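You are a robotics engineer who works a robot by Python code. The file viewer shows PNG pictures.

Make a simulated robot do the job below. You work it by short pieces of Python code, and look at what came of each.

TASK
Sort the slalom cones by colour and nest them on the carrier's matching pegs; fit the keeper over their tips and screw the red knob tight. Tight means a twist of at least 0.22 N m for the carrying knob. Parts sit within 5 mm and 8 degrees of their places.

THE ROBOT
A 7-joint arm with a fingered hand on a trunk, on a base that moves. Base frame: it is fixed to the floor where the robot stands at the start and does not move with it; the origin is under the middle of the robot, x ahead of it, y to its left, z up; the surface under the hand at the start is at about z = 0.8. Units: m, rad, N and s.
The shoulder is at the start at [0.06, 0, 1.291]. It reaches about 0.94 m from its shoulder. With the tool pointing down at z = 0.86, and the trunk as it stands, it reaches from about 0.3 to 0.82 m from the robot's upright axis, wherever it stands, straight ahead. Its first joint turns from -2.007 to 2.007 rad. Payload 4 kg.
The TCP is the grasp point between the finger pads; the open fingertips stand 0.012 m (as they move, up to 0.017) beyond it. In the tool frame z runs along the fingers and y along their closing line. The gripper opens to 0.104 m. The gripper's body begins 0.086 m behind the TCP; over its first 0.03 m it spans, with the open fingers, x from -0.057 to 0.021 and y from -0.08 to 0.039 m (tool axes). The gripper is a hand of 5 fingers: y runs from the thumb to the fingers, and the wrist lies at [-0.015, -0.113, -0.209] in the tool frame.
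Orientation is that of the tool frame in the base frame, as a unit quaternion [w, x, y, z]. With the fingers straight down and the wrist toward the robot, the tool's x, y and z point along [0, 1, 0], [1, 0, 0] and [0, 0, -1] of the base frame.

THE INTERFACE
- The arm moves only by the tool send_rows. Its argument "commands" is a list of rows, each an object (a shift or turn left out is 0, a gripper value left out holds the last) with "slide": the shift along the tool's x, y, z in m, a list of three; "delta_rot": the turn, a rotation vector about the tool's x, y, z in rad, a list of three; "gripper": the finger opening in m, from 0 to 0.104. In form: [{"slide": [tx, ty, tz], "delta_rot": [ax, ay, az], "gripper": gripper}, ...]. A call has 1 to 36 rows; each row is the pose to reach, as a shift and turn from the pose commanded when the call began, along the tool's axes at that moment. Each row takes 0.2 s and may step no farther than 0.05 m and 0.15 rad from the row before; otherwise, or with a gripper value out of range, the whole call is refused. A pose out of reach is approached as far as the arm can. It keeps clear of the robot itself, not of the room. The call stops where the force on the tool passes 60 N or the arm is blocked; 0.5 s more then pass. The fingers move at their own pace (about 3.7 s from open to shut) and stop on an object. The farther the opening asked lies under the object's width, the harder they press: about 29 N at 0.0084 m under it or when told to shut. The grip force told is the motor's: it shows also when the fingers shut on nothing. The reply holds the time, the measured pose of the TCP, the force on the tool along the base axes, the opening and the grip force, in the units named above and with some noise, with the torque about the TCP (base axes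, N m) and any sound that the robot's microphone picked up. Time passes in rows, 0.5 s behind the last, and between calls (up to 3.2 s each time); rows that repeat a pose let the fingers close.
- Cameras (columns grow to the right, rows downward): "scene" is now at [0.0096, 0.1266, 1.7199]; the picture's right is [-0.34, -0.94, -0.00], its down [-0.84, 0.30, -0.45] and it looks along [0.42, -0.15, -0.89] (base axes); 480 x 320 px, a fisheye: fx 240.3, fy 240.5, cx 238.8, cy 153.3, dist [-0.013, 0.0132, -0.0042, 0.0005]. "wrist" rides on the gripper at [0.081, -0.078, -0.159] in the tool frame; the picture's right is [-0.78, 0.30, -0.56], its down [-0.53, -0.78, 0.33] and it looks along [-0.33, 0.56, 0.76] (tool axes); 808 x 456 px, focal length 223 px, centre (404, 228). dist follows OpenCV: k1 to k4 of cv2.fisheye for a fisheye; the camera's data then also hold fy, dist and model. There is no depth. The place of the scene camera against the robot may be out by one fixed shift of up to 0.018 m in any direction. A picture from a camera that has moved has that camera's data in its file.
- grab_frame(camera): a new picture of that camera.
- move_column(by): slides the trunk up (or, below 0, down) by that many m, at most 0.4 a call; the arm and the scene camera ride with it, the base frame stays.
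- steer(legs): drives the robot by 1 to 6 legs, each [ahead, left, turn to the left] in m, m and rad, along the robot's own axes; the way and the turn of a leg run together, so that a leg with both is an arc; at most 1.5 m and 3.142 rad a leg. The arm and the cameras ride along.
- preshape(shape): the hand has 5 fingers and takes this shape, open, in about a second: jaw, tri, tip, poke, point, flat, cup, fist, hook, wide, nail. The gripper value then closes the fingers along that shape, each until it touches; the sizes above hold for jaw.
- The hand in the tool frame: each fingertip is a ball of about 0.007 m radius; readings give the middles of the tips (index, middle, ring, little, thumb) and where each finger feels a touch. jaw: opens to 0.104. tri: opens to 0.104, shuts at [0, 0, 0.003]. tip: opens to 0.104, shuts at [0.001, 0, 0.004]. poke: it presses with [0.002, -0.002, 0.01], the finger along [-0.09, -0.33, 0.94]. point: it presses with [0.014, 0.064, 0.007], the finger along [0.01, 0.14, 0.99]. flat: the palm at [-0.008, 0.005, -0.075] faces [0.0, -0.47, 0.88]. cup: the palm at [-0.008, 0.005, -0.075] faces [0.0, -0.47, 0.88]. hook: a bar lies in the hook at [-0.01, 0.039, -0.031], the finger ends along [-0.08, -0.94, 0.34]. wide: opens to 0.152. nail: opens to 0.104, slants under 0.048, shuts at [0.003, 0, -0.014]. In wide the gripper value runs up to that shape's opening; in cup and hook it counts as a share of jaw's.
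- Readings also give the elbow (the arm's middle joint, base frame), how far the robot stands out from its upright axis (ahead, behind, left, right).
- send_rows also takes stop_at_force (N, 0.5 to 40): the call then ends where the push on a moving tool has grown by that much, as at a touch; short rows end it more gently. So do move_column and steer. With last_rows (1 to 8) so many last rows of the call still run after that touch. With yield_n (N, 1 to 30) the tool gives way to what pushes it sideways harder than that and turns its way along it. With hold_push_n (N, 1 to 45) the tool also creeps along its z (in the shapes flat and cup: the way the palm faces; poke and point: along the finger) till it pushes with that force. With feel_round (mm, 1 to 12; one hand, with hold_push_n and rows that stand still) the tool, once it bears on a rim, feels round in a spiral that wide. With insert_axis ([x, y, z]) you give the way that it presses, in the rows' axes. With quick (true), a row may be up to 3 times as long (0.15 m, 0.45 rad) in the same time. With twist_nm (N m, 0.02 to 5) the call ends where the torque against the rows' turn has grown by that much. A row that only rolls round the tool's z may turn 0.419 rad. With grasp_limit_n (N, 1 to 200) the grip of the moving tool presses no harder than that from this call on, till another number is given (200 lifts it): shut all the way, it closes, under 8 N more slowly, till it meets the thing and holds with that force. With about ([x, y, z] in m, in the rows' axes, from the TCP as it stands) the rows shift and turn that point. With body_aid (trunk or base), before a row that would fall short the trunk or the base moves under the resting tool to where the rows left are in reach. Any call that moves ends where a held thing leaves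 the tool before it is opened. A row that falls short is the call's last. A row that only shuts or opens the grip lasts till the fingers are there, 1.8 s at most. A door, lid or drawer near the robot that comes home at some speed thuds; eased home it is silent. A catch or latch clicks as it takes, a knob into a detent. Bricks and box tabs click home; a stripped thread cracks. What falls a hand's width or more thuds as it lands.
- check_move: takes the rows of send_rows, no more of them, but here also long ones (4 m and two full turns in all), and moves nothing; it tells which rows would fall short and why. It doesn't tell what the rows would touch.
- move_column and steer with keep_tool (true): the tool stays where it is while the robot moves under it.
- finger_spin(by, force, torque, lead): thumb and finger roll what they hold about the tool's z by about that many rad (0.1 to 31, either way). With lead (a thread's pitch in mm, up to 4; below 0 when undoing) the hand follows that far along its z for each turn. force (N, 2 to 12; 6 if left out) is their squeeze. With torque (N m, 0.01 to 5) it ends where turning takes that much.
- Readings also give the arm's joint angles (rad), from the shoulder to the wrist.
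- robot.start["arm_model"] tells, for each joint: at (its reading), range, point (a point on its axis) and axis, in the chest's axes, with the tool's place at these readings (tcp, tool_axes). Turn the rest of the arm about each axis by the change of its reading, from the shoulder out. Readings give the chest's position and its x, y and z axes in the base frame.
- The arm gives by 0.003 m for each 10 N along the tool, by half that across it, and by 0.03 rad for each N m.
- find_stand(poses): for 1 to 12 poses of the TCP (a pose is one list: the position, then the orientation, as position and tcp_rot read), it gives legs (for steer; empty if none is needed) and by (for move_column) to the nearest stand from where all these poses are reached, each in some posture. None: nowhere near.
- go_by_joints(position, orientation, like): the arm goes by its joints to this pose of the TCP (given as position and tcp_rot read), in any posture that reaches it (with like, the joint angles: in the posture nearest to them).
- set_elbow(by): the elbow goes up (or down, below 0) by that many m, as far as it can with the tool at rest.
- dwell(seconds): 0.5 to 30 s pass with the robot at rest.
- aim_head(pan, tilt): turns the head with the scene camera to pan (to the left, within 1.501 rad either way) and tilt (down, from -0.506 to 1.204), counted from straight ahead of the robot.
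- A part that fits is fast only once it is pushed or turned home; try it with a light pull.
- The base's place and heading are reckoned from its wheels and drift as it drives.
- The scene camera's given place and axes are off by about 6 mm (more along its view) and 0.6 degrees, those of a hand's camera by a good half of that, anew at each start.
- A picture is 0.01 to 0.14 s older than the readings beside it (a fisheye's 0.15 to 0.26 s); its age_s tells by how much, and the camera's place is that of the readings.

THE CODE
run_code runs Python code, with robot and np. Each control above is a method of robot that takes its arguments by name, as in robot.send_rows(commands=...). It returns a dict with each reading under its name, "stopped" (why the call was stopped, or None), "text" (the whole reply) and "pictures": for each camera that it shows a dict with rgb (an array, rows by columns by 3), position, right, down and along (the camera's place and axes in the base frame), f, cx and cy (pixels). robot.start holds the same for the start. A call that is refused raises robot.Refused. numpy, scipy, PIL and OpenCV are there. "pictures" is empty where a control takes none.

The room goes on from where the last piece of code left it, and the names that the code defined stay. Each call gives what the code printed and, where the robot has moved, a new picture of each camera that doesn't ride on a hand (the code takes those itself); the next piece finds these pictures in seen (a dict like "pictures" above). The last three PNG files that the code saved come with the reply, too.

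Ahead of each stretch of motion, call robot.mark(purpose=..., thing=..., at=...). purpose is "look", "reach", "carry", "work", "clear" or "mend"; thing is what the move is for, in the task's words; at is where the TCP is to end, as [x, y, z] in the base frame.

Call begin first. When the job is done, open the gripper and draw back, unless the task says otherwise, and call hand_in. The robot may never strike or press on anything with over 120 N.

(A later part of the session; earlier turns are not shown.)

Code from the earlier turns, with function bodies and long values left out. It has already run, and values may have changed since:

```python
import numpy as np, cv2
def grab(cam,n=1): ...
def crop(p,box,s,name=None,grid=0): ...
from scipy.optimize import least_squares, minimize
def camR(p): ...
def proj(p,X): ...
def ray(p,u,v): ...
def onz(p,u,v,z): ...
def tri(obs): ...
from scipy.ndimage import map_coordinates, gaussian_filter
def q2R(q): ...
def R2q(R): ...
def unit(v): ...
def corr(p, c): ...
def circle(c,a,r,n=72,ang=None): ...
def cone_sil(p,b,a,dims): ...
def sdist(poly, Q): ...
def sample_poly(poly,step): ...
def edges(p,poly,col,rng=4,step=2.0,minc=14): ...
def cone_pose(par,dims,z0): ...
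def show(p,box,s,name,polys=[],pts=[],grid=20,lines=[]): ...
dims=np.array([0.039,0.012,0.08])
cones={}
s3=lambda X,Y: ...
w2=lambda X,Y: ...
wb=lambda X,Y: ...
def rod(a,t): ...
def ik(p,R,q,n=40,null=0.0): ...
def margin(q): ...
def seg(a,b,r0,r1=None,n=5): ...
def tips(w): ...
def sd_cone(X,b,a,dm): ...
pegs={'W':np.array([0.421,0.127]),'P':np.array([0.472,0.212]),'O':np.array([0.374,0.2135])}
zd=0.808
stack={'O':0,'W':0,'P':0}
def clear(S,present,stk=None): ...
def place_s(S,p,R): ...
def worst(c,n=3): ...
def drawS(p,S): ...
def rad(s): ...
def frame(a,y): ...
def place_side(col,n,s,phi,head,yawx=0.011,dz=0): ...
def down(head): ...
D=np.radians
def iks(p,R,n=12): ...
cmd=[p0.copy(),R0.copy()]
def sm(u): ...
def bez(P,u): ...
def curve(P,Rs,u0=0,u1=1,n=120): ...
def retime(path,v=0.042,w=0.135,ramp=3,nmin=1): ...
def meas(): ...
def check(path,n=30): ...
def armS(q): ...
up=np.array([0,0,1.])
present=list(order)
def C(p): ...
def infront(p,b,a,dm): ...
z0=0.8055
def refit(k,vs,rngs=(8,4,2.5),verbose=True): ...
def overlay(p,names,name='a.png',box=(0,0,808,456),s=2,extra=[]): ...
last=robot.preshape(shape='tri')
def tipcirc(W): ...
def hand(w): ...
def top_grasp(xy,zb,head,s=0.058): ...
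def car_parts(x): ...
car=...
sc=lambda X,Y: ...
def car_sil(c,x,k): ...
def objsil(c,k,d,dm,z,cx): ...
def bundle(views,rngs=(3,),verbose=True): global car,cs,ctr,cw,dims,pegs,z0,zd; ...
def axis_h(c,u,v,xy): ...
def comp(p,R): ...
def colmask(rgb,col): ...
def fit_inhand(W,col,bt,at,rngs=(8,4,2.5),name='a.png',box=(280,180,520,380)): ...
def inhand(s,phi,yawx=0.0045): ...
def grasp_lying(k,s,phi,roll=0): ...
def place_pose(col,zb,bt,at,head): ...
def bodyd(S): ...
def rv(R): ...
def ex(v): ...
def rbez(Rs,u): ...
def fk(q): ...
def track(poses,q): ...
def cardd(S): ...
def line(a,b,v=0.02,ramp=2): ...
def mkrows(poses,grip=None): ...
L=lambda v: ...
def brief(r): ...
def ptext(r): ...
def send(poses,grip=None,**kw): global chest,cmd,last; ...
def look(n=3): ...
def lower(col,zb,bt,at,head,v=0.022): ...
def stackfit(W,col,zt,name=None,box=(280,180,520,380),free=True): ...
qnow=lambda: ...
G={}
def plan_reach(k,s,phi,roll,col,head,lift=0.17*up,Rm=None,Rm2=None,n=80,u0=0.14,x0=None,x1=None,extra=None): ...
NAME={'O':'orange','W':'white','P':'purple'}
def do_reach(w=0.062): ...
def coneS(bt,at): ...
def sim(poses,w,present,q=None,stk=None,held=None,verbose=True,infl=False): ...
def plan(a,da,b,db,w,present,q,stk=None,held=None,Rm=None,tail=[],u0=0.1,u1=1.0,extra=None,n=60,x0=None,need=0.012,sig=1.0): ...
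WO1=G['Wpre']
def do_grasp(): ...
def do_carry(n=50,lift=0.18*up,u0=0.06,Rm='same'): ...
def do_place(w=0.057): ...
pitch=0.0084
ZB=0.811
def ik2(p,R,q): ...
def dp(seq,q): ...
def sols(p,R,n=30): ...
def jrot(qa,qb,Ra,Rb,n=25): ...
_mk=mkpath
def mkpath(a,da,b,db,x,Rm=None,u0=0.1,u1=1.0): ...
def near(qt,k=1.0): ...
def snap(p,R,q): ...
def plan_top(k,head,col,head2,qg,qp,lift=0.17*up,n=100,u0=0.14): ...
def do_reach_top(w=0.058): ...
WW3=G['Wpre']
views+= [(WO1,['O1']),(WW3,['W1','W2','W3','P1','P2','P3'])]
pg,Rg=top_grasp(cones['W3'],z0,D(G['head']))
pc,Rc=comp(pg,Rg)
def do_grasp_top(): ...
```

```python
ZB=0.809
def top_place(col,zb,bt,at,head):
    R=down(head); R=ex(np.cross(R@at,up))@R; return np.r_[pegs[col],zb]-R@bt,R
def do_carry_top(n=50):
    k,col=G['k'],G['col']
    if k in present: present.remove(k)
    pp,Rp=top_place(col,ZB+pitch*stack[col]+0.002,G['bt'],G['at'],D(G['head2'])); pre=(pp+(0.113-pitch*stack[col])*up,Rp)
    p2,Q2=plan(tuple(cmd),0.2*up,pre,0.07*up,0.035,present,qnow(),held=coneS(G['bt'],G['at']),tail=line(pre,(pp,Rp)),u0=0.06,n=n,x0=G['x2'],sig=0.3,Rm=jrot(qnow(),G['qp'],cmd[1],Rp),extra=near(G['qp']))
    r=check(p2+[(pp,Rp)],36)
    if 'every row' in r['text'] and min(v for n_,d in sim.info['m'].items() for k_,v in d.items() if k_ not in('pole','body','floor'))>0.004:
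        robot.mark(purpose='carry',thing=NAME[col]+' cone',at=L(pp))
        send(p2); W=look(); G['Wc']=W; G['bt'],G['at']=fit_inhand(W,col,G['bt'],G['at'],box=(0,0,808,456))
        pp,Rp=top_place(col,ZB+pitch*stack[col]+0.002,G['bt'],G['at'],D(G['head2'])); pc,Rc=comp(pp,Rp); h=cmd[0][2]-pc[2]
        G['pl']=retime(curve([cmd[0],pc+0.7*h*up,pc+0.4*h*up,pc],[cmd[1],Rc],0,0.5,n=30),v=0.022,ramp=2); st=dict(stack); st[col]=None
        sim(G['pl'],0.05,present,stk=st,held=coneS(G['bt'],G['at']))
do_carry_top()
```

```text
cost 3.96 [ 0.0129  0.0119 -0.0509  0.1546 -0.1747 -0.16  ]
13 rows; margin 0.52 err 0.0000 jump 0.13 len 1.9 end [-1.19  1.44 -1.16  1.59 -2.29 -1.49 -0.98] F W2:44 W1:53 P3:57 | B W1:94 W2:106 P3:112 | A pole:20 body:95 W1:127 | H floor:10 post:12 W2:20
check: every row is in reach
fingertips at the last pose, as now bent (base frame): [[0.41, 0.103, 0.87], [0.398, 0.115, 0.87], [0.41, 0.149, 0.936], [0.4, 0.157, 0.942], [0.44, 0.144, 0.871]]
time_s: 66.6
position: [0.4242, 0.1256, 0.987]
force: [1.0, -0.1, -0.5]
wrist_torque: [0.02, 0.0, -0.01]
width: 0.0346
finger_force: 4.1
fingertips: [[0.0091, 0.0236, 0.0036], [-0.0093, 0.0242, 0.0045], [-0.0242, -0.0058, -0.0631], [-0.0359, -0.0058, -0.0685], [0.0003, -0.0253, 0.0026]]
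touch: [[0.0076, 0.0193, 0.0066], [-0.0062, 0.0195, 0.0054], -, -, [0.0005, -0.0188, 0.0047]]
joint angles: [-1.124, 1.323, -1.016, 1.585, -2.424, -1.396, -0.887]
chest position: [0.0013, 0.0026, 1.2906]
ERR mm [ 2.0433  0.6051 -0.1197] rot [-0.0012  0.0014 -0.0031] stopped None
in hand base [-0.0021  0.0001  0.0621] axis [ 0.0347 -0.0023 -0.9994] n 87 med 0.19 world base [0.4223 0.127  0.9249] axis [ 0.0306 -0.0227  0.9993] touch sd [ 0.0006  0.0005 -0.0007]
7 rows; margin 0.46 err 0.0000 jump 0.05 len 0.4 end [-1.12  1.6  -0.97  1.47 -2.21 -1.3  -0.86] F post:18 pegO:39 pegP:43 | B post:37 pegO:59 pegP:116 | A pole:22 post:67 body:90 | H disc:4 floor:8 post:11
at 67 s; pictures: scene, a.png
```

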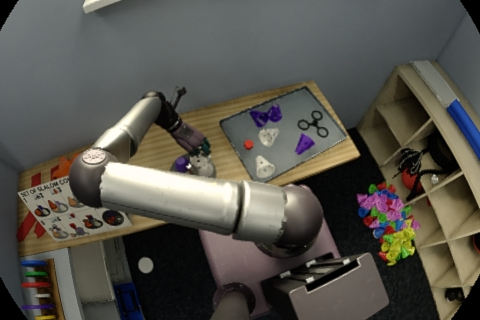

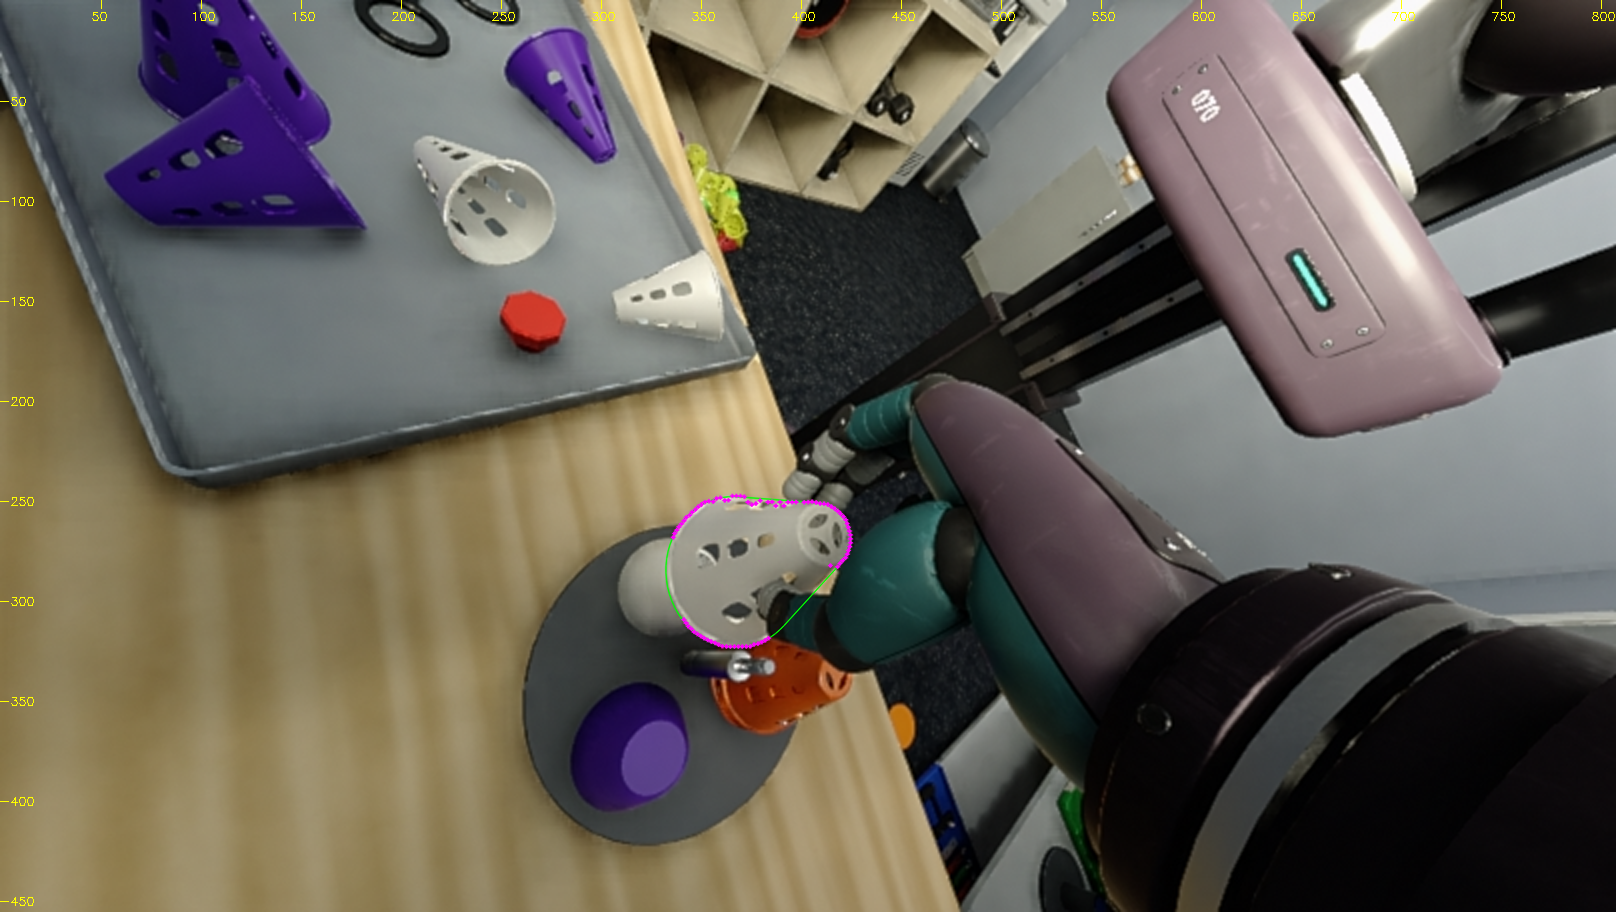

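```python
WC1=G['Wc']; views.append((WC1,list('WPD')+['W1','W2','P3','P1']))
bundle(views,(4,))
show(WC1,(250,240,450,430),5,'b.png',[car_sil(C(WC1),car,k) for k in 'WPD'],grid=10)
G['bt'],G['at']=np.array([-0.0005,0,0.0625]),unit([0.012,0,-1])
pp,Rp=top_place('W',zd+0.003,G['bt'],G['at'],D(G['head2'])); pc,Rc=comp(pp,Rp); h=cmd[0][2]-pc[2]
G['pl']=retime(curve([cmd[0],pc+0.7*h*up,pc+0.4*h*up,pc],[cmd[1],Rc],0,0.5,n=30),v=0.022,ramp=2)
do_place(0.05)
```

```text
cost 254.7488546629913 n 3339 
cw [ 0.0008 -0.0011  0.003   0.0046  0.0011  0.004 ] 
cs [ 0.0091 -0.0014  0.0069  0.0034 -0.0028 -0.0097] 
dims [0.0385 0.0124 0.0798] z0 0.8032161901983728 bias [-0.1798 -0.1801] 
car [ 0.4224  0.1792 -1.585   0.0561  0.8089  0.0345  0.0186  0.0496  0.1001] {'W': array([0.4216, 0.1232]), 'P': array([0.4713, 0.2066]), 'O': array([0.3742, 0.208 ])} 
 [[-0.0004 -0.0002  0.0004 -0.0002 -0.0002 -0.0002]
 [ 0.     -0.      0.      0.     -0.     -0.0001]
 [ 0.0007 -0.0006  0.0001  0.0005  0.0002  0.0002]
 [-0.0014  0.0005  0.0011  0.0002 -0.0003  0.    ]
 [-0.0005  0.0002 -0.0002 -0.0003 -0.0002  0.0001]
 [-0.0004 -0.0002 -0.0002  0.0003 -0.0006 -0.0004]
 [ 0.0008 -0.0002  0.      0.0001  0.0006 -0.0001]
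 [ 0.0008  0.0001  0.0002 -0.0005  0.0009  0.0001]
 [ 0.0004 -0.0002 -0.0012  0.0003 -0.0003  0.0004]]
{'O1': array([ 0.5654, -0.1015,  1.3772]), 'O2': array([ 0.523 , -0.2784, -2.7255]), 'O3': array([ 0.5691, -0.3744]), 'O3old': array([ 0.6335, -0.4354]), 'P1': array([ 0.5575, -0.1832,  0.3257]), 'P2': array([ 0.5863, -0.2571]), 'P3': array([ 0.3999, -0.3354,  2.0612]), 'W1': array([ 0.3226, -0.1026, -0.0284]), 'W2': array([ 0.466 , -0.1603, -1.1574]), 'W3': array([ 0.3745, -0.1929])}
time_s: 68.4
position: [0.4206, 0.1251, 0.8734]
force: [-0.9, 0.6, 0.7]
wrist_torque: [-0.03, 0.0, 0.03]
width: 0.0348
finger_force: 4.0
fingertips: [[0.0091, 0.0236, 0.0036], [-0.0093, 0.0242, 0.0045], [-0.0242, -0.0058, -0.0631], [-0.0359, -0.0058, -0.0685], [-0.0011, -0.0251, 0.0026]]
touch: [[0.0077, 0.0177, 0.0061], [-0.0074, 0.0189, 0.0047], -, -, [0.0001, -0.0183, 0.0046]]
joint angles: [-1.073, 1.546, -0.899, 1.464, -2.293, -1.269, -0.829]
chest position: [0.0019, 0.0026, 1.2918]
ERR mm [ 1.2563  2.3404 -1.1631] rot [-0.001   0.0003 -0.0062] stopped None
time_s: 69.9
position: [0.4206, 0.1253, 0.8735]
force: [0.0, -0.2, 0.0]
mean force: [-0.02, -0.26, -0.21]
wrist_torque: [-0.03, -0.02, 0.01]
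width: 0.0499
finger_force: 0.1
fingertips: [[0.0083, 0.0325, 0.0037], [-0.0094, 0.0324, 0.0047], [-0.0245, -0.006, -0.0572], [-0.0364, -0.0077, -0.062], [-0.0004, -0.0333, 0.0029]]
joint angles: [-1.073, 1.546, -0.899, 1.464, -2.293, -1.269, -0.831]
chest position: [0.0018, 0.0026, 1.2917]
ERR mm [ 1.2563  2.5404 -1.0631] rot [-0.001   0.0003 -0.0036] stopped None
stack W [ 0.8107  0.8107 -0.0001 -0.0008] n 84 med 0.25
at 70 s; pictures: scene, b.png, a.png
```

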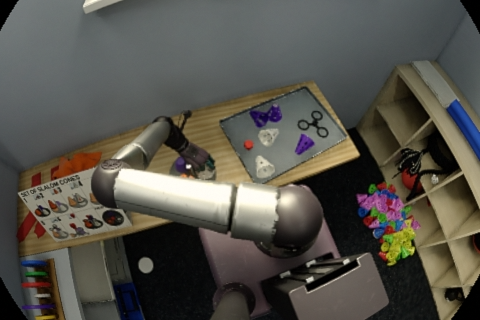

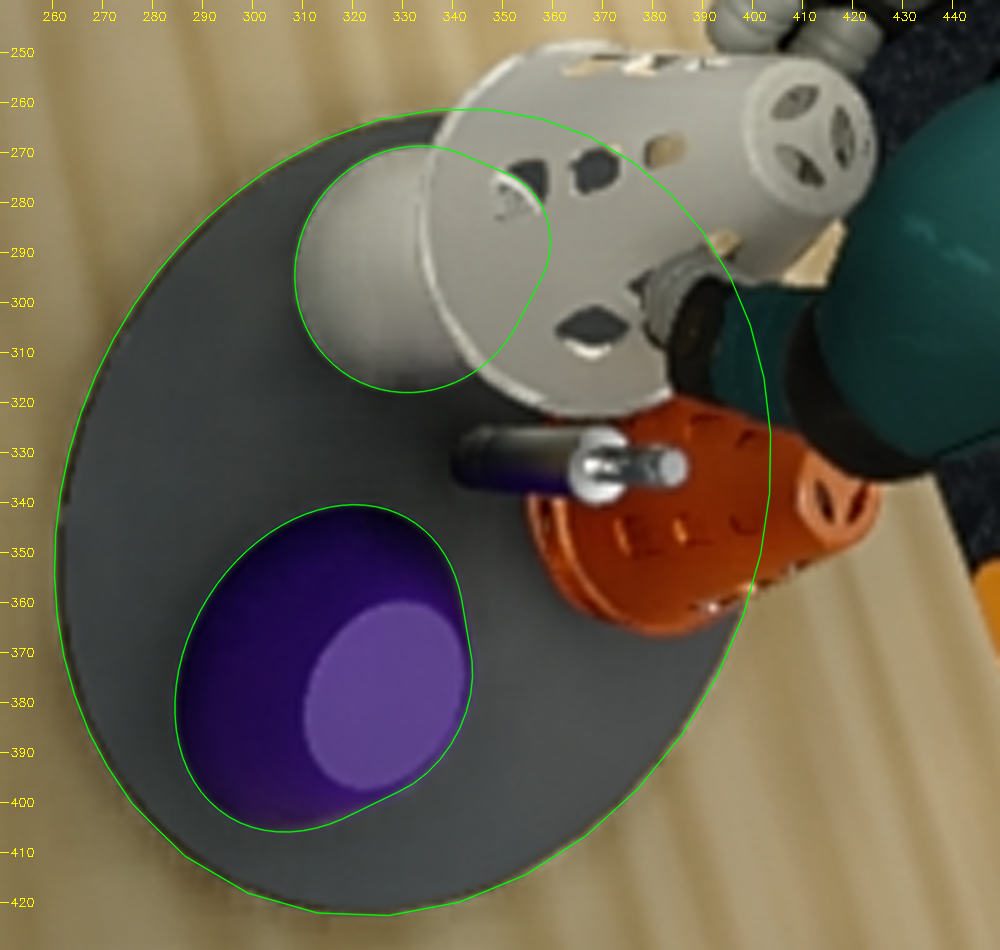

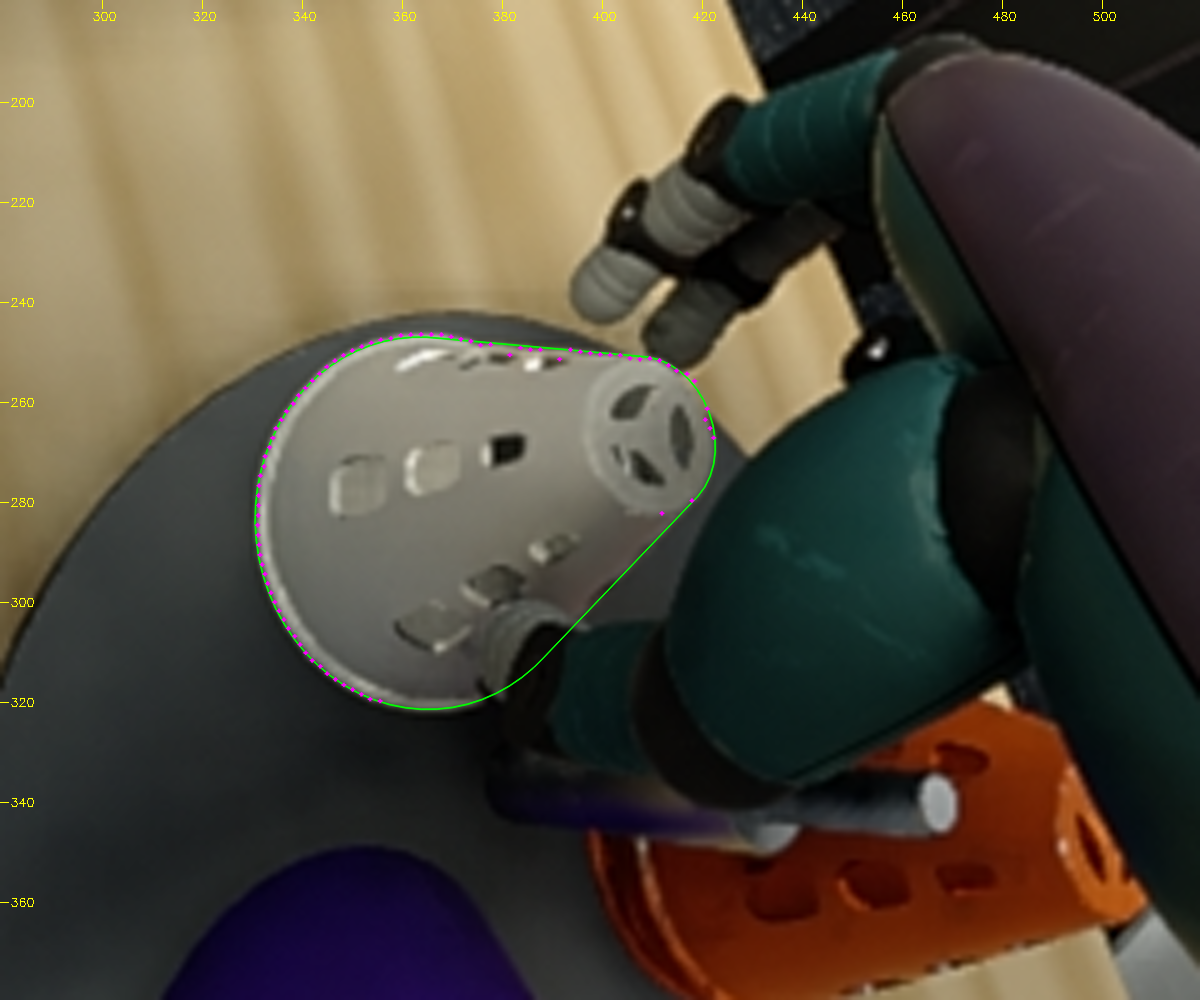

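```python
ZB=0.8105; WR1=G['Wr']
def plan_reach(k,s,phi,roll,col,head,qg,qp,lift=0.17*up,n=100,u0=0.14,kq=1.0):
    pg,Rg=grasp_lying(k,s,D(phi),D(roll)); appr=unit(-Rg[:,2]+1.0*up); ppre=pg+0.065*appr
    rest=[x for x in present if x!=k]; qg=snap(pg,Rg,qg)
    p1,Q1=plan(tuple(cmd),lift,(ppre,Rg),0.09*up,0.058,present,qnow(),tail=line((ppre,Rg),(pg,Rg)),u0=u0,Rm=jrot(qnow(),qg,cmd[1],Rg),n=n,extra=near(qg,kq))
    sim(line((ppre,Rg),(pg,Rg)),0.062,rest,Q1[len(p1)-1])
    bt,at,_=inhand(s,D(phi),0.008); pp,Rp=place_pose(col,ZB+pitch*stack[col]+0.003,bt,at,D(head)); pre=(pp+0.105*up,Rp); qp=snap(pp,Rp,qp)
    p2,Q2=plan((pg,Rg),0.18*up,pre,0.07*up,0.045,rest,Q1[-1],held=coneS(bt,at),tail=line(pre,(pp,Rp)),u0=0.06,Rm=jrot(Q1[-1],qp,Rg,Rp),n=n,extra=near(qp,kq))
    st=dict(stack); st[col]=None; sim(line(pre,(pp,Rp)),0.056,rest,Q2[len(p2)-1],st)
    r=check(p1+[(pg,Rg)]+p2+[(pp,Rp)],36)
    G.update(k=k,s=s,phi=phi,roll=roll,col=col,head=head,p1=p1,pg=pg,x2=plan.x,qp=qp,Q1=Q1,Q2=Q2,ok='every row' in r['text'])
def do_carry(n=50,lift=0.18*up,u0=0.06):
    k,col=G['k'],G['col']
    if k in present: present.remove(k)
    pp,Rp=place_pose(col,ZB+pitch*stack[col]+0.002,G['bt'],G['at'],D(G['head'])); pre=(np.r_[pp[:2],pp[2]+0.113-pitch*stack[col]],Rp)
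    p2,Q2=plan(tuple(cmd),lift,pre,0.07*up,0.045,present,qnow(),held=coneS(G['bt'],G['at']),tail=line(pre,(pp,Rp)),u0=u0,n=n,x0=G['x2'],sig=0.3,Rm=jrot(qnow(),G['qp'],cmd[1],Rp),extra=near(G['qp']))
    r=check(p2+[(pp,Rp)],36); G['p2']=p2
    if 'every row' in r['text'] and min(v for n_,d in sim.info['m'].items() for k_,v in d.items() if k_ not in('pole','body'))>0.004:
        robot.mark(purpose='carry',thing=NAME[col]+' cone',at=L(pp))
        send(p2); W=look(); G['Wc']=W; G['bt'],G['at']=fit_inhand(W,col,G['bt'],G['at'],box=(0,0,808,456))
        G['pl']=lower(col,ZB+pitch*stack[col]+0.002,G['bt'],G['at'],D(G['head'])); st=dict(stack); st[col]=None
        sim(G['pl'],0.056,present,stk=st,held=coneS(G['bt'],G['at']))
plan_reach('W2',0.045,70,0,'W',118,[0.3,1.83,-0.6,0.4,-2.71,-1.8,-1.23],[0.27,1.63,-0.05,1.43,-1.66,-1.41,1.3])
print(np.round(G['Q1'][::3],2)); print(np.round(G['Q2'][::3],2))
```

```text
cost 6.25 [ 0.0427 -0.001  -0.019  -0.0802 -0.0383 -0.1583]
14 rows; margin 0.06 err 0.0001 jump 0.19 len 2.4 end [ 0.25  1.81 -1.07  0.43 -2.29 -1.94 -1.37] F pegW:12 post:21 P1:40 | B post:49 wall:51 pegW:61 | A pole:25 wall:49 body:65
5 rows; margin 0.07 err 0.0000 jump 0.04 len 0.2 end [ 0.28  1.93 -1.11  0.31 -2.2  -1.91 -1.29] F floor:8 P1:16 P2:32 | B P2:26 P1:50 wall:54 | A P2:37 body:48 wall:51
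cost 7.57 [-0.0259  0.0015 -0.0841 -0.1481 -0.0273  0.1644]
29 rows; margin 0.11 err 0.0001 jump 0.19 len 4.0 end [ 0.09  1.38 -0.25  1.71 -1.5  -1.61  1.32] F P1:19 floor:21 P2:36 | B P2:37 P1:60 wall:62 | A P2:49 body:52 wall:59 | H post:12 floor:12 pegW:38
7 rows; margin 0.41 err 0.0000 jump 0.05 len 0.4 end [ 0.19  1.66 -0.14  1.44 -1.54 -1.51  1.3 ] F disc:29 post:32 floor:34 | B knob:31 W1:31 rim:33 | A W1:29 knob:30 rim:37
check: every row is in reach
fingertips at the last pose, as now bent (base frame): [[0.446, 0.142, 0.883], [0.451, 0.137, 0.867], [0.447, 0.064, 0.868], [0.45, 0.056, 0.859], [0.392, 0.108, 0.867]]
[[-1.09  1.53 -0.92  1.49 -2.29 -1.28 -0.86]
 [-1.04  1.42 -1.07  1.57 -2.36 -1.41 -1.01]
 [-0.64  1.46 -1.11  1.36 -2.42 -1.61 -1.24]
 [-0.18  1.58 -1.09  0.99 -2.4  -1.79 -1.41]
 [ 0.21  1.77 -1.06  0.5  -2.32 -1.93 -1.39]
 [ 0.25  1.85 -1.08  0.4  -2.26 -1.93 -1.35]
 [ 0.28  1.93 -1.11  0.31 -2.2  -1.91 -1.29]]
[[ 0.23  1.9  -1.12  0.39 -2.19 -1.9  -1.33]
 [ 0.01  1.71 -1.14  0.87 -2.14 -1.89 -1.32]
 [-0.12  1.58 -1.09  1.17 -2.05 -1.88 -1.02]
 [-0.18  1.47 -1.02  1.36 -1.97 -1.87 -0.66]
 [-0.21  1.38 -0.92  1.5  -1.88 -1.84 -0.27]
 [-0.2   1.3  -0.81  1.6  -1.79 -1.8   0.1 ]
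 [-0.16  1.25 -0.68  1.67 -1.7  -1.75  0.46]
 [-0.1   1.23 -0.54  1.72 -1.62 -1.7   0.79]
 [-0.02  1.27 -0.4   1.75 -1.53 -1.66  1.08]
 [ 0.07  1.36 -0.27  1.72 -1.49 -1.63  1.3 ]
 [ 0.13  1.44 -0.21  1.66 -1.51 -1.58  1.31]
 [ 0.17  1.59 -0.16  1.51 -1.53 -1.53  1.3 ]]
at 70 s; pictures: scene
```

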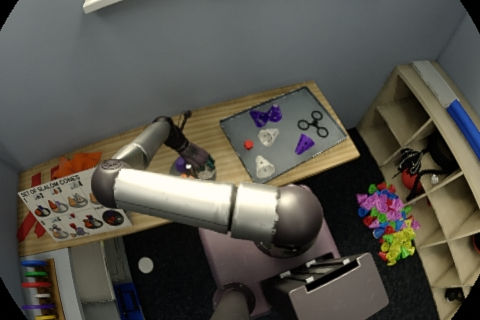

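```python
plan_reach('W2',0.045,72,4,'W',118,[0.3,1.83,-0.6,0.5,-2.6,-1.8,-1.23],[0.27,1.63,-0.05,1.43,-1.66,-1.41,1.3])
if G['ok']: do_reach(0.062)
```

```text
cost 4.36 [ 0.0302  0.0311  0.0075 -0.0495 -0.0116 -0.1423]
14 rows; margin 0.18 err 0.0001 jump 0.15 len 2.2 end [ 0.18  1.75 -1.05  0.62 -2.27 -1.83 -1.44] F pegW:12 post:21 W2:41 | B post:49 pegW:61 wall:69 | A pole:24 wall:66 body:73
5 rows; margin 0.18 err 0.0000 jump 0.03 len 0.2 end [ 0.19  1.87 -1.07  0.53 -2.19 -1.78 -1.37] F floor:6 P1:20 P2:36 | B P2:35 P1:57 P3:63 | A P2:45 body:56 P1:68
cost 6.13 [ 0.0012  0.063   0.0053 -0.2396 -0.2173  0.0328]
30 rows; margin 0.21 err 0.0001 jump 0.17 len 4.0 end [ 0.1   1.4  -0.24  1.69 -1.5  -1.64  1.34] F floor:19 P1:23 P2:40 | B P2:45 P1:67 P3:68 | A P2:57 body:60 pole:73 | H post:12 floor:13 pegW:38
7 rows; margin 0.38 err 0.0000 jump 0.06 len 0.5 end [ 0.21  1.68 -0.13  1.41 -1.56 -1.53  1.33] F disc:27 floor:32 post:33 | B knob:25 W1:26 rim:29 | A knob:24 W1:24 rim:32
check: every row is in reach
fingertips at the last pose, as now bent (base frame): [[0.447, 0.141, 0.884], [0.451, 0.138, 0.867], [0.447, 0.064, 0.865], [0.45, 0.056, 0.856], [0.392, 0.108, 0.867]]
time_s: 73.9
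position: [0.4903, -0.2223, 0.8901]
force: [-0.2, 0.2, 0.6]
wrist_torque: [-0.01, 0.02, -0.02]
width: 0.0609
finger_force: 0.0
fingertips: [[0.0092, 0.0375, 0.0044], [-0.0093, 0.038, 0.0036], [-0.0247, -0.0066, -0.056], [-0.0364, -0.0077, -0.062], [-0.0007, -0.0388, 0.0028]]
joint angles: [0.192, 1.696, -0.895, 0.656, -2.423, -1.778, -1.412]
chest position: [0.0024, -0.0015, 1.2907]
ERR mm [-1.1201  0.2139  0.2208] rot [-0.0016 -0.0015 -0.0017] stopped None
[ 0.466  -0.1603 -1.1574]
W2 [ 0.4619 -0.1555 -1.1707] n 64 med 0.6199777330708045
5 rows; margin 0.23 err 0.0000 jump 0.04 len 0.2 end [ 0.17  1.83 -0.96  0.6  -2.28 -1.74 -1.36] F W2:5 floor:6 P1:22 | B P2:37 W2:47 P1:56 | A P2:45 body:61 P1:66
check: every row is in reach
fingertips at the last pose, as now bent (base frame): [[0.45, -0.218, 0.816], [0.443, -0.206, 0.826], [0.488, -0.209, 0.888], [0.485, -0.204, 0.9], [0.515, -0.178, 0.83]]
at 74 s; pictures: scene, a.png
```

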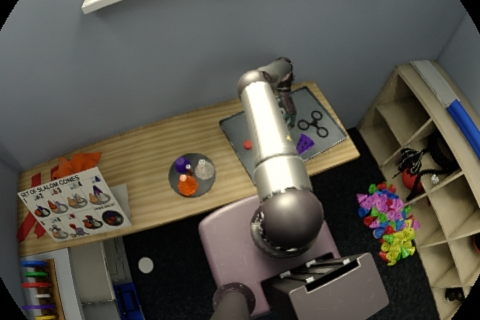

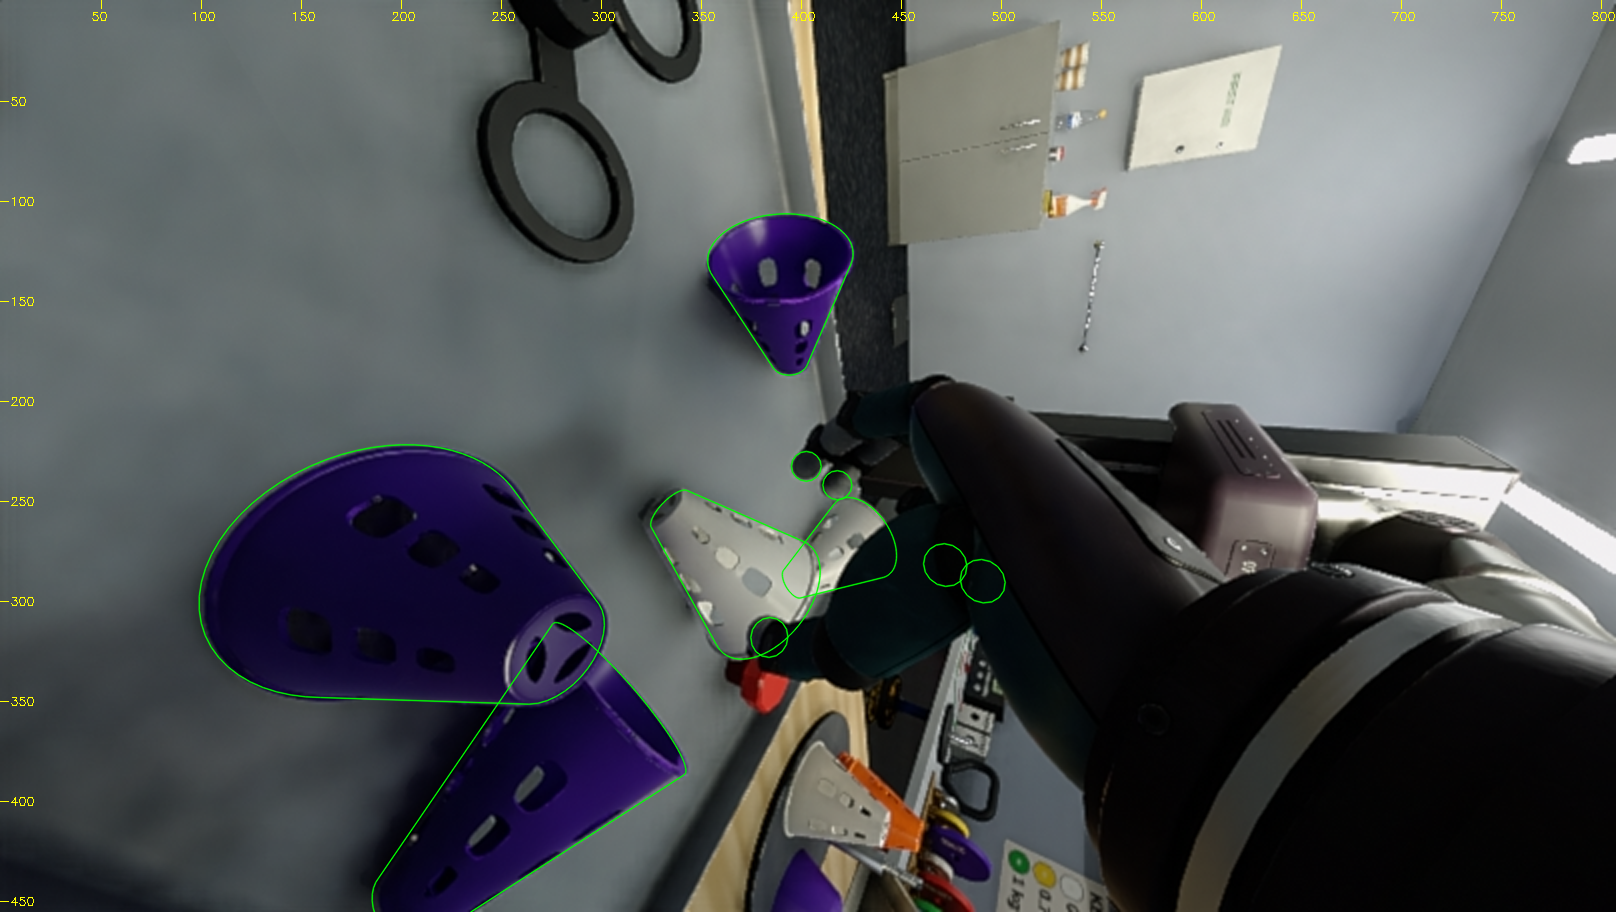

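```python
WW2=G['Wpre']
cones['W2']=np.array([0.466,-0.1603,-1.1574])
overlay(WW2,['W2'],'a.png',(300,220,440,350),8)
def do_reach(w=0.062):
    robot.mark(purpose='reach',thing='lying %s cone'%NAME[G['col']],at=L(G['pg']))
    send(G['p1'],w); W=look(4); G['Wpre']=W; G['w']=w; overlay(W,present); overlay(W,[G['k']],'b.png',(300,220,440,350),6); aim()
def aim():
    pg,Rg=grasp_lying(G['k'],G['s'],D(G['phi']),D(G['roll'])); pc,Rc=comp(pg,Rg); G['pa']=line(tuple(cmd),(pc,Rc))
    sim(G['pa'],G['w'],present); check(G['pa'])
aim()
```

```text
5 rows; margin 0.22 err 0.0000 jump 0.04 len 0.3 end [ 0.19  1.85 -0.96  0.54 -2.29 -1.76 -1.35] F W2:5 floor:6 P1:19 | B P2:33 W2:47 P1:57 | A P2:44 body:59 P1:67
check: every row is in reach
fingertips at the last pose, as now bent (base frame): [[0.455, -0.223, 0.816], [0.448, -0.211, 0.826], [0.493, -0.213, 0.888], [0.49, -0.208, 0.9], [0.52, -0.183, 0.83]]
at 74 s; pictures: scene, a.png
```

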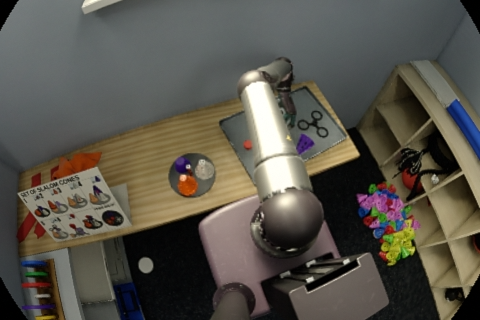

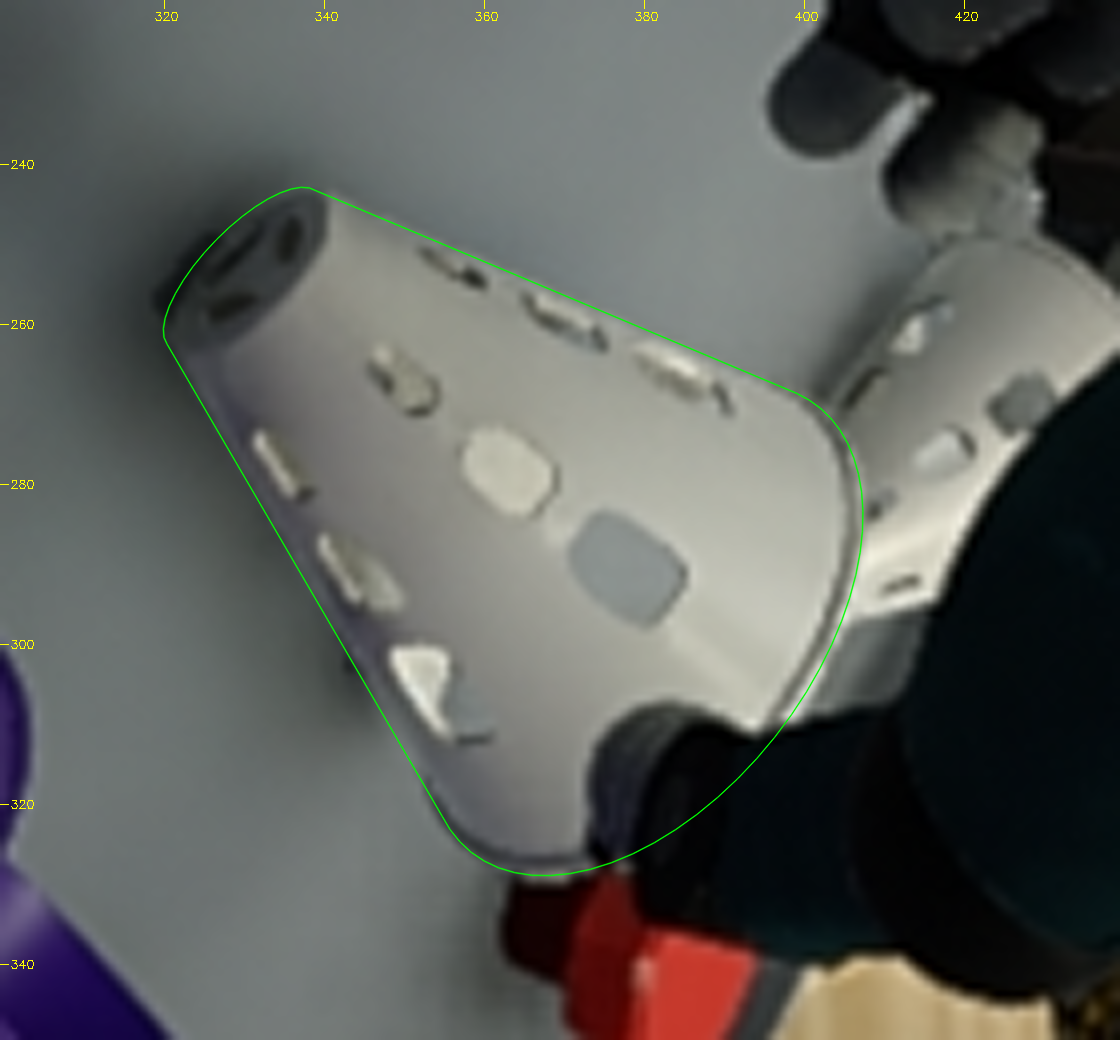

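```python
def gedges(p,P,Nn,rng=3,minc=8,sign=0):
    img=p['rgb'].astype(float); Hh,Ww=img.shape[:2]; t=np.arange(-rng-1.5,rng+1.51,0.25); out=[]; idx=[]
    for j,(q,n) in enumerate(zip(P,Nn)):
        X=q+np.outer(t,n)
        if X[:,0].min()<0 or X[:,1].min()<0 or X[:,0].max()>Ww-1 or X[:,1].max()>Hh-1: continue
        v=np.stack([map_coordinates(img[...,k],[X[:,1],X[:,0]],order=1) for k in range(3)],1)
        dv=v[4:]-v[:-4]; g=np.linalg.norm(dv,axis=1)
        if sign: g=g*(dv.sum(1)*sign>0)
        g=np.r_[0,0,g,0,0]
        pk=np.zeros(len(t),bool); pk[5:-5]=(g[5:-5]>=g[4:-6])&(g[5:-5]>=g[6:-4])&(g[5:-5]>minc)
        gg=np.sqrt(g)*pk*np.exp(-(t/rng)**2)
        if gg.max()<=0: continue
        i=gg.argmax(); w=g[i-3:i+4]**2; out.append(q+n*(w@t[i-3:i+4])/w.sum()); idx.append(j)
    return np.array(out).reshape(-1,2),np.array(idx,int)
HM=np.array([[374,294],[400,294],[411,296],[418,275],[435,258],[450,243],[470,243],[520,243],[520,345],[480,318],[440,342],[415,342],[385,330],[372,312]],np.float32)
def fit_inhand(W,col,bt,at,rngs=(6,3.5,2),name='a.png',box=(280,180,520,380)):
    p,R=W['pose']; c=C(W); e1=unit(np.cross(at,[0,1,0.])); e2=np.cross(at,e1); x=np.zeros(5); m0=bt+at*0.045
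    def pose(x):
        a=unit(at+x[3]*e1+x[4]*e2); return m0+x[:3]-a*0.045,a
    T=np.array([t for t in (last.get('touch') or []) if t is not None]).reshape(-1,3)
    for rg in rngs:
        b,a=pose(x); e,_=gedges(W,*sample_poly(cone_sil(c,p+R@b,R@a,dims),2),rng=rg)
        e=np.array([q for q in e if cv2.pointPolygonTest(HM,(float(q[0]),float(q[1])),False)<0])
        def f(x):
            b,a=pose(x); r=(sdist(cone_sil(c,p+R@b,R@a,dims),e)+0.2)/max(0.7,rg/4)
            return np.r_[0.7*np.sign(r)*np.sqrt(np.log1p(r*r)),x[:3]/0.003,x[3:]/0.07,(sd_cone(T,b,a,dims)+0.0005)/0.0012 if len(T) else []]
        s=least_squares(f,x,x_scale='jac'); x=s.x
    b,a=pose(x); print('in hand base',b,'axis',a,'n',len(e),'med %.2f'%np.median(np.abs(s.fun)),'world base',p+R@b,'axis',R@a,'touch sd',sd_cone(T,b,a,dims) if len(T) else None)
    if name:
        show(W,(300,200,540,420),5,name,[cone_sil(c,p+R@b,R@a,dims)],[e],grid=20)
        if box[2]-box[0]>330: show(W,box,2,'b.png',[cone_sil(c,np.r_[pegs[k],ZB],up,dims) for k in pegs if stack[k]],grid=50)
    return b,a
do_grasp()
```

```text
time_s: 76.7
position: [0.4871, -0.2027, 0.8284]
force: [-0.3, -0.2, 0.0]
mean force: [0.17, -0.18, 0.06]
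wrist_torque: [0.01, 0.01, -0.04]
width: 0.0415
finger_force: 3.9
fingertips: [[0.0093, 0.0256, 0.004], [-0.0089, 0.0281, 0.0036], [-0.0247, -0.0078, -0.0609], [-0.0362, -0.0063, -0.0674], [-0.0002, -0.031, 0.0032]]
touch: [[0.0076, 0.0182, 0.0029], [-0.0102, 0.0218, 0.0055], -, -, [-0.0016, -0.025, 0.0026]]
joint angles: [0.206, 1.817, -0.869, 0.548, -2.384, -1.738, -1.335]
chest position: [0.0024, -0.0015, 1.2907]
ERR mm [1.0771 0.9324 0.52  ] rot [ 0.003  -0.0017 -0.0028] stopped None
in hand base [-0.0453 -0.0066  0.0197] axis [ 0.9375  0.1019 -0.3327] n 81 med 0.20 world base [ 0.4705 -0.157   0.8398] axis [ 0.3587 -0.8866 -0.2921] touch sd [-0.0005 -0.0007 -0.0006]
planned [-0.0458 -0.0052  0.0187] [ 0.9439  0.1162 -0.3092]
at 77 s; pictures: scene, a.png
```

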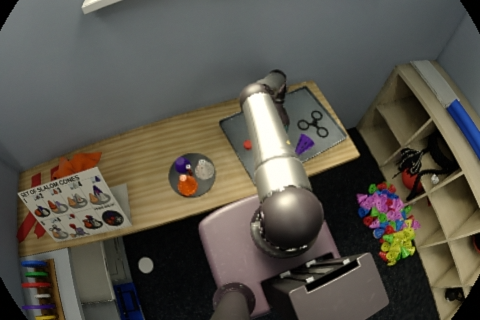

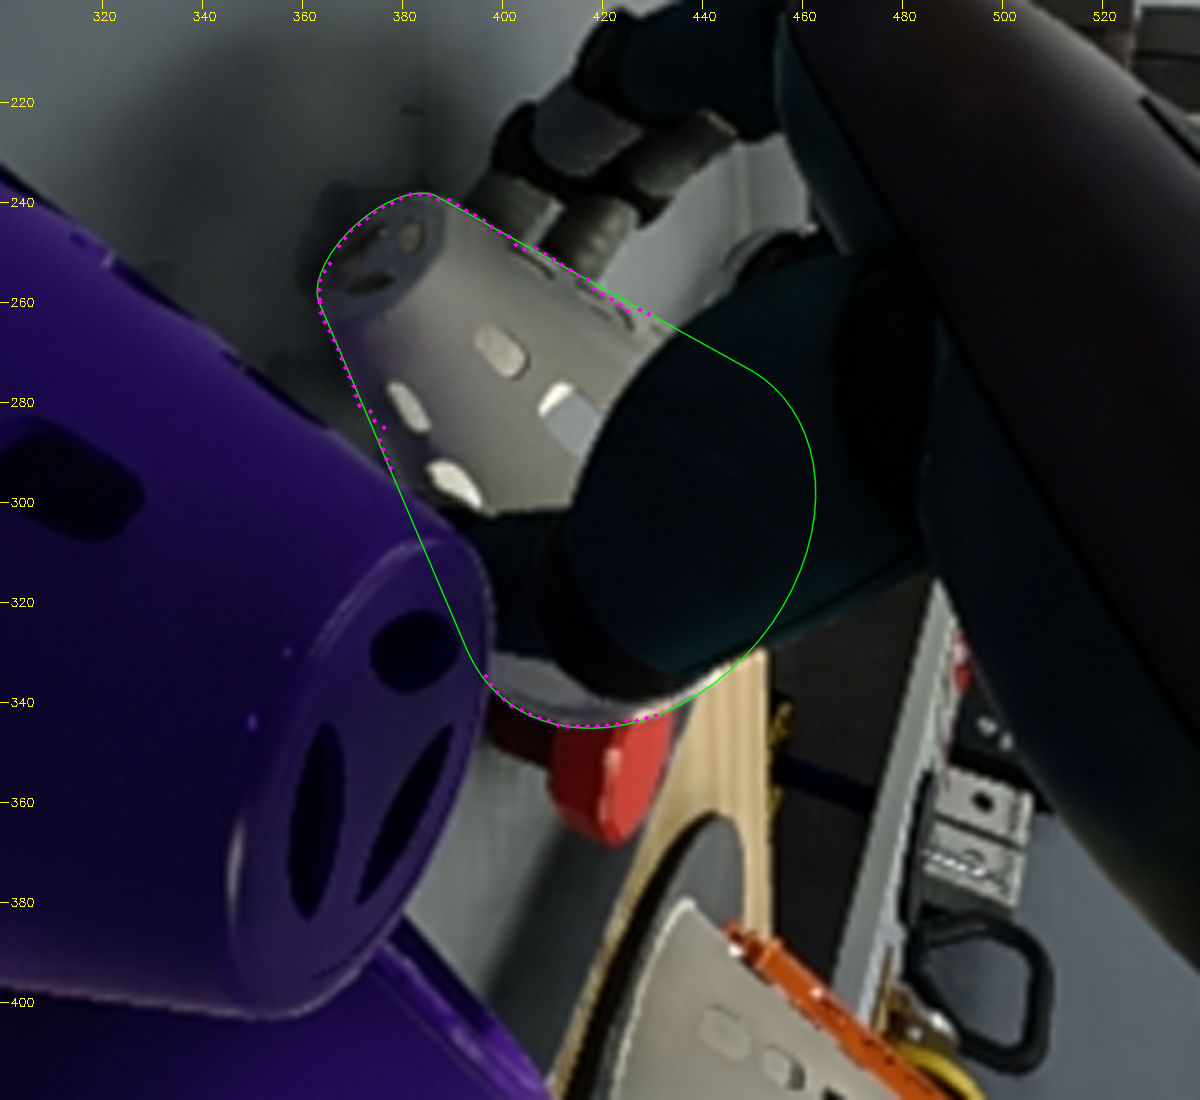

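```python
do_carry()
```

```text
cost 5.69 [ 0.0075  0.03    0.0083 -0.1819 -0.2718 -0.1849]
30 rows; margin 0.25 err 0.0000 jump 0.15 len 3.9 end [ 0.09  1.37 -0.23  1.71 -1.5  -1.59  1.36] F floor:19 P1:22 P2:39 | B P2:44 P1:67 P3:69 | A P2:56 body:66 wall:73 | H floor:11 post:11 pegW:37
check: every row is in reach
fingertips at the last pose, as now bent (base frame): [[0.443, 0.14, 0.881], [0.45, 0.136, 0.864], [0.45, 0.061, 0.867], [0.455, 0.053, 0.859], [0.396, 0.11, 0.867]]
time_s: 83.3
position: [0.4249, 0.1232, 0.9769]
force: [0.2, -0.2, -0.4]
wrist_torque: [-0.03, 0.01, -0.04]
width: 0.0395
finger_force: 1.8
fingertips: [[0.0091, 0.0232, 0.0034], [-0.0089, 0.027, 0.004], [-0.0246, -0.0062, -0.0612], [-0.0369, -0.0065, -0.0664], [-0.0002, -0.031, 0.0032]]
touch: [[0.0086, 0.0187, 0.0032], [-0.0107, 0.0224, 0.0049], -, -, [-0.0028, -0.0249, 0.0037]]
joint angles: [-0.063, 1.415, -0.396, 1.716, -1.363, -1.744, 1.379]
chest position: [0.0025, 0.0013, 1.2908]
ERR mm [0.3756 2.3169 1.6699] rot [-0.0017  0.0009 -0.0017] stopped None
in hand base [-0.0463 -0.0071  0.0193] axis [ 0.9425  0.1073 -0.3165] n 82 med 0.27 world base [0.4219 0.1246 0.9263] axis [-0.0022  0.0192  0.9998] touch sd [ 0.0006  0.0003 -0.0013]
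7 rows; margin 0.28 err 0.0000 jump 0.06 len 0.5 end [ 0.11  1.69 -0.23  1.41 -1.46 -1.6   1.35] F disc:25 floor:30 post:35 | B knob:25 rim:28 W1:29 | A knob:24 W1:27 rim:32 | H disc:10 post:12 floor:16
at 83 s; pictures: scene, a.png, b.png
```

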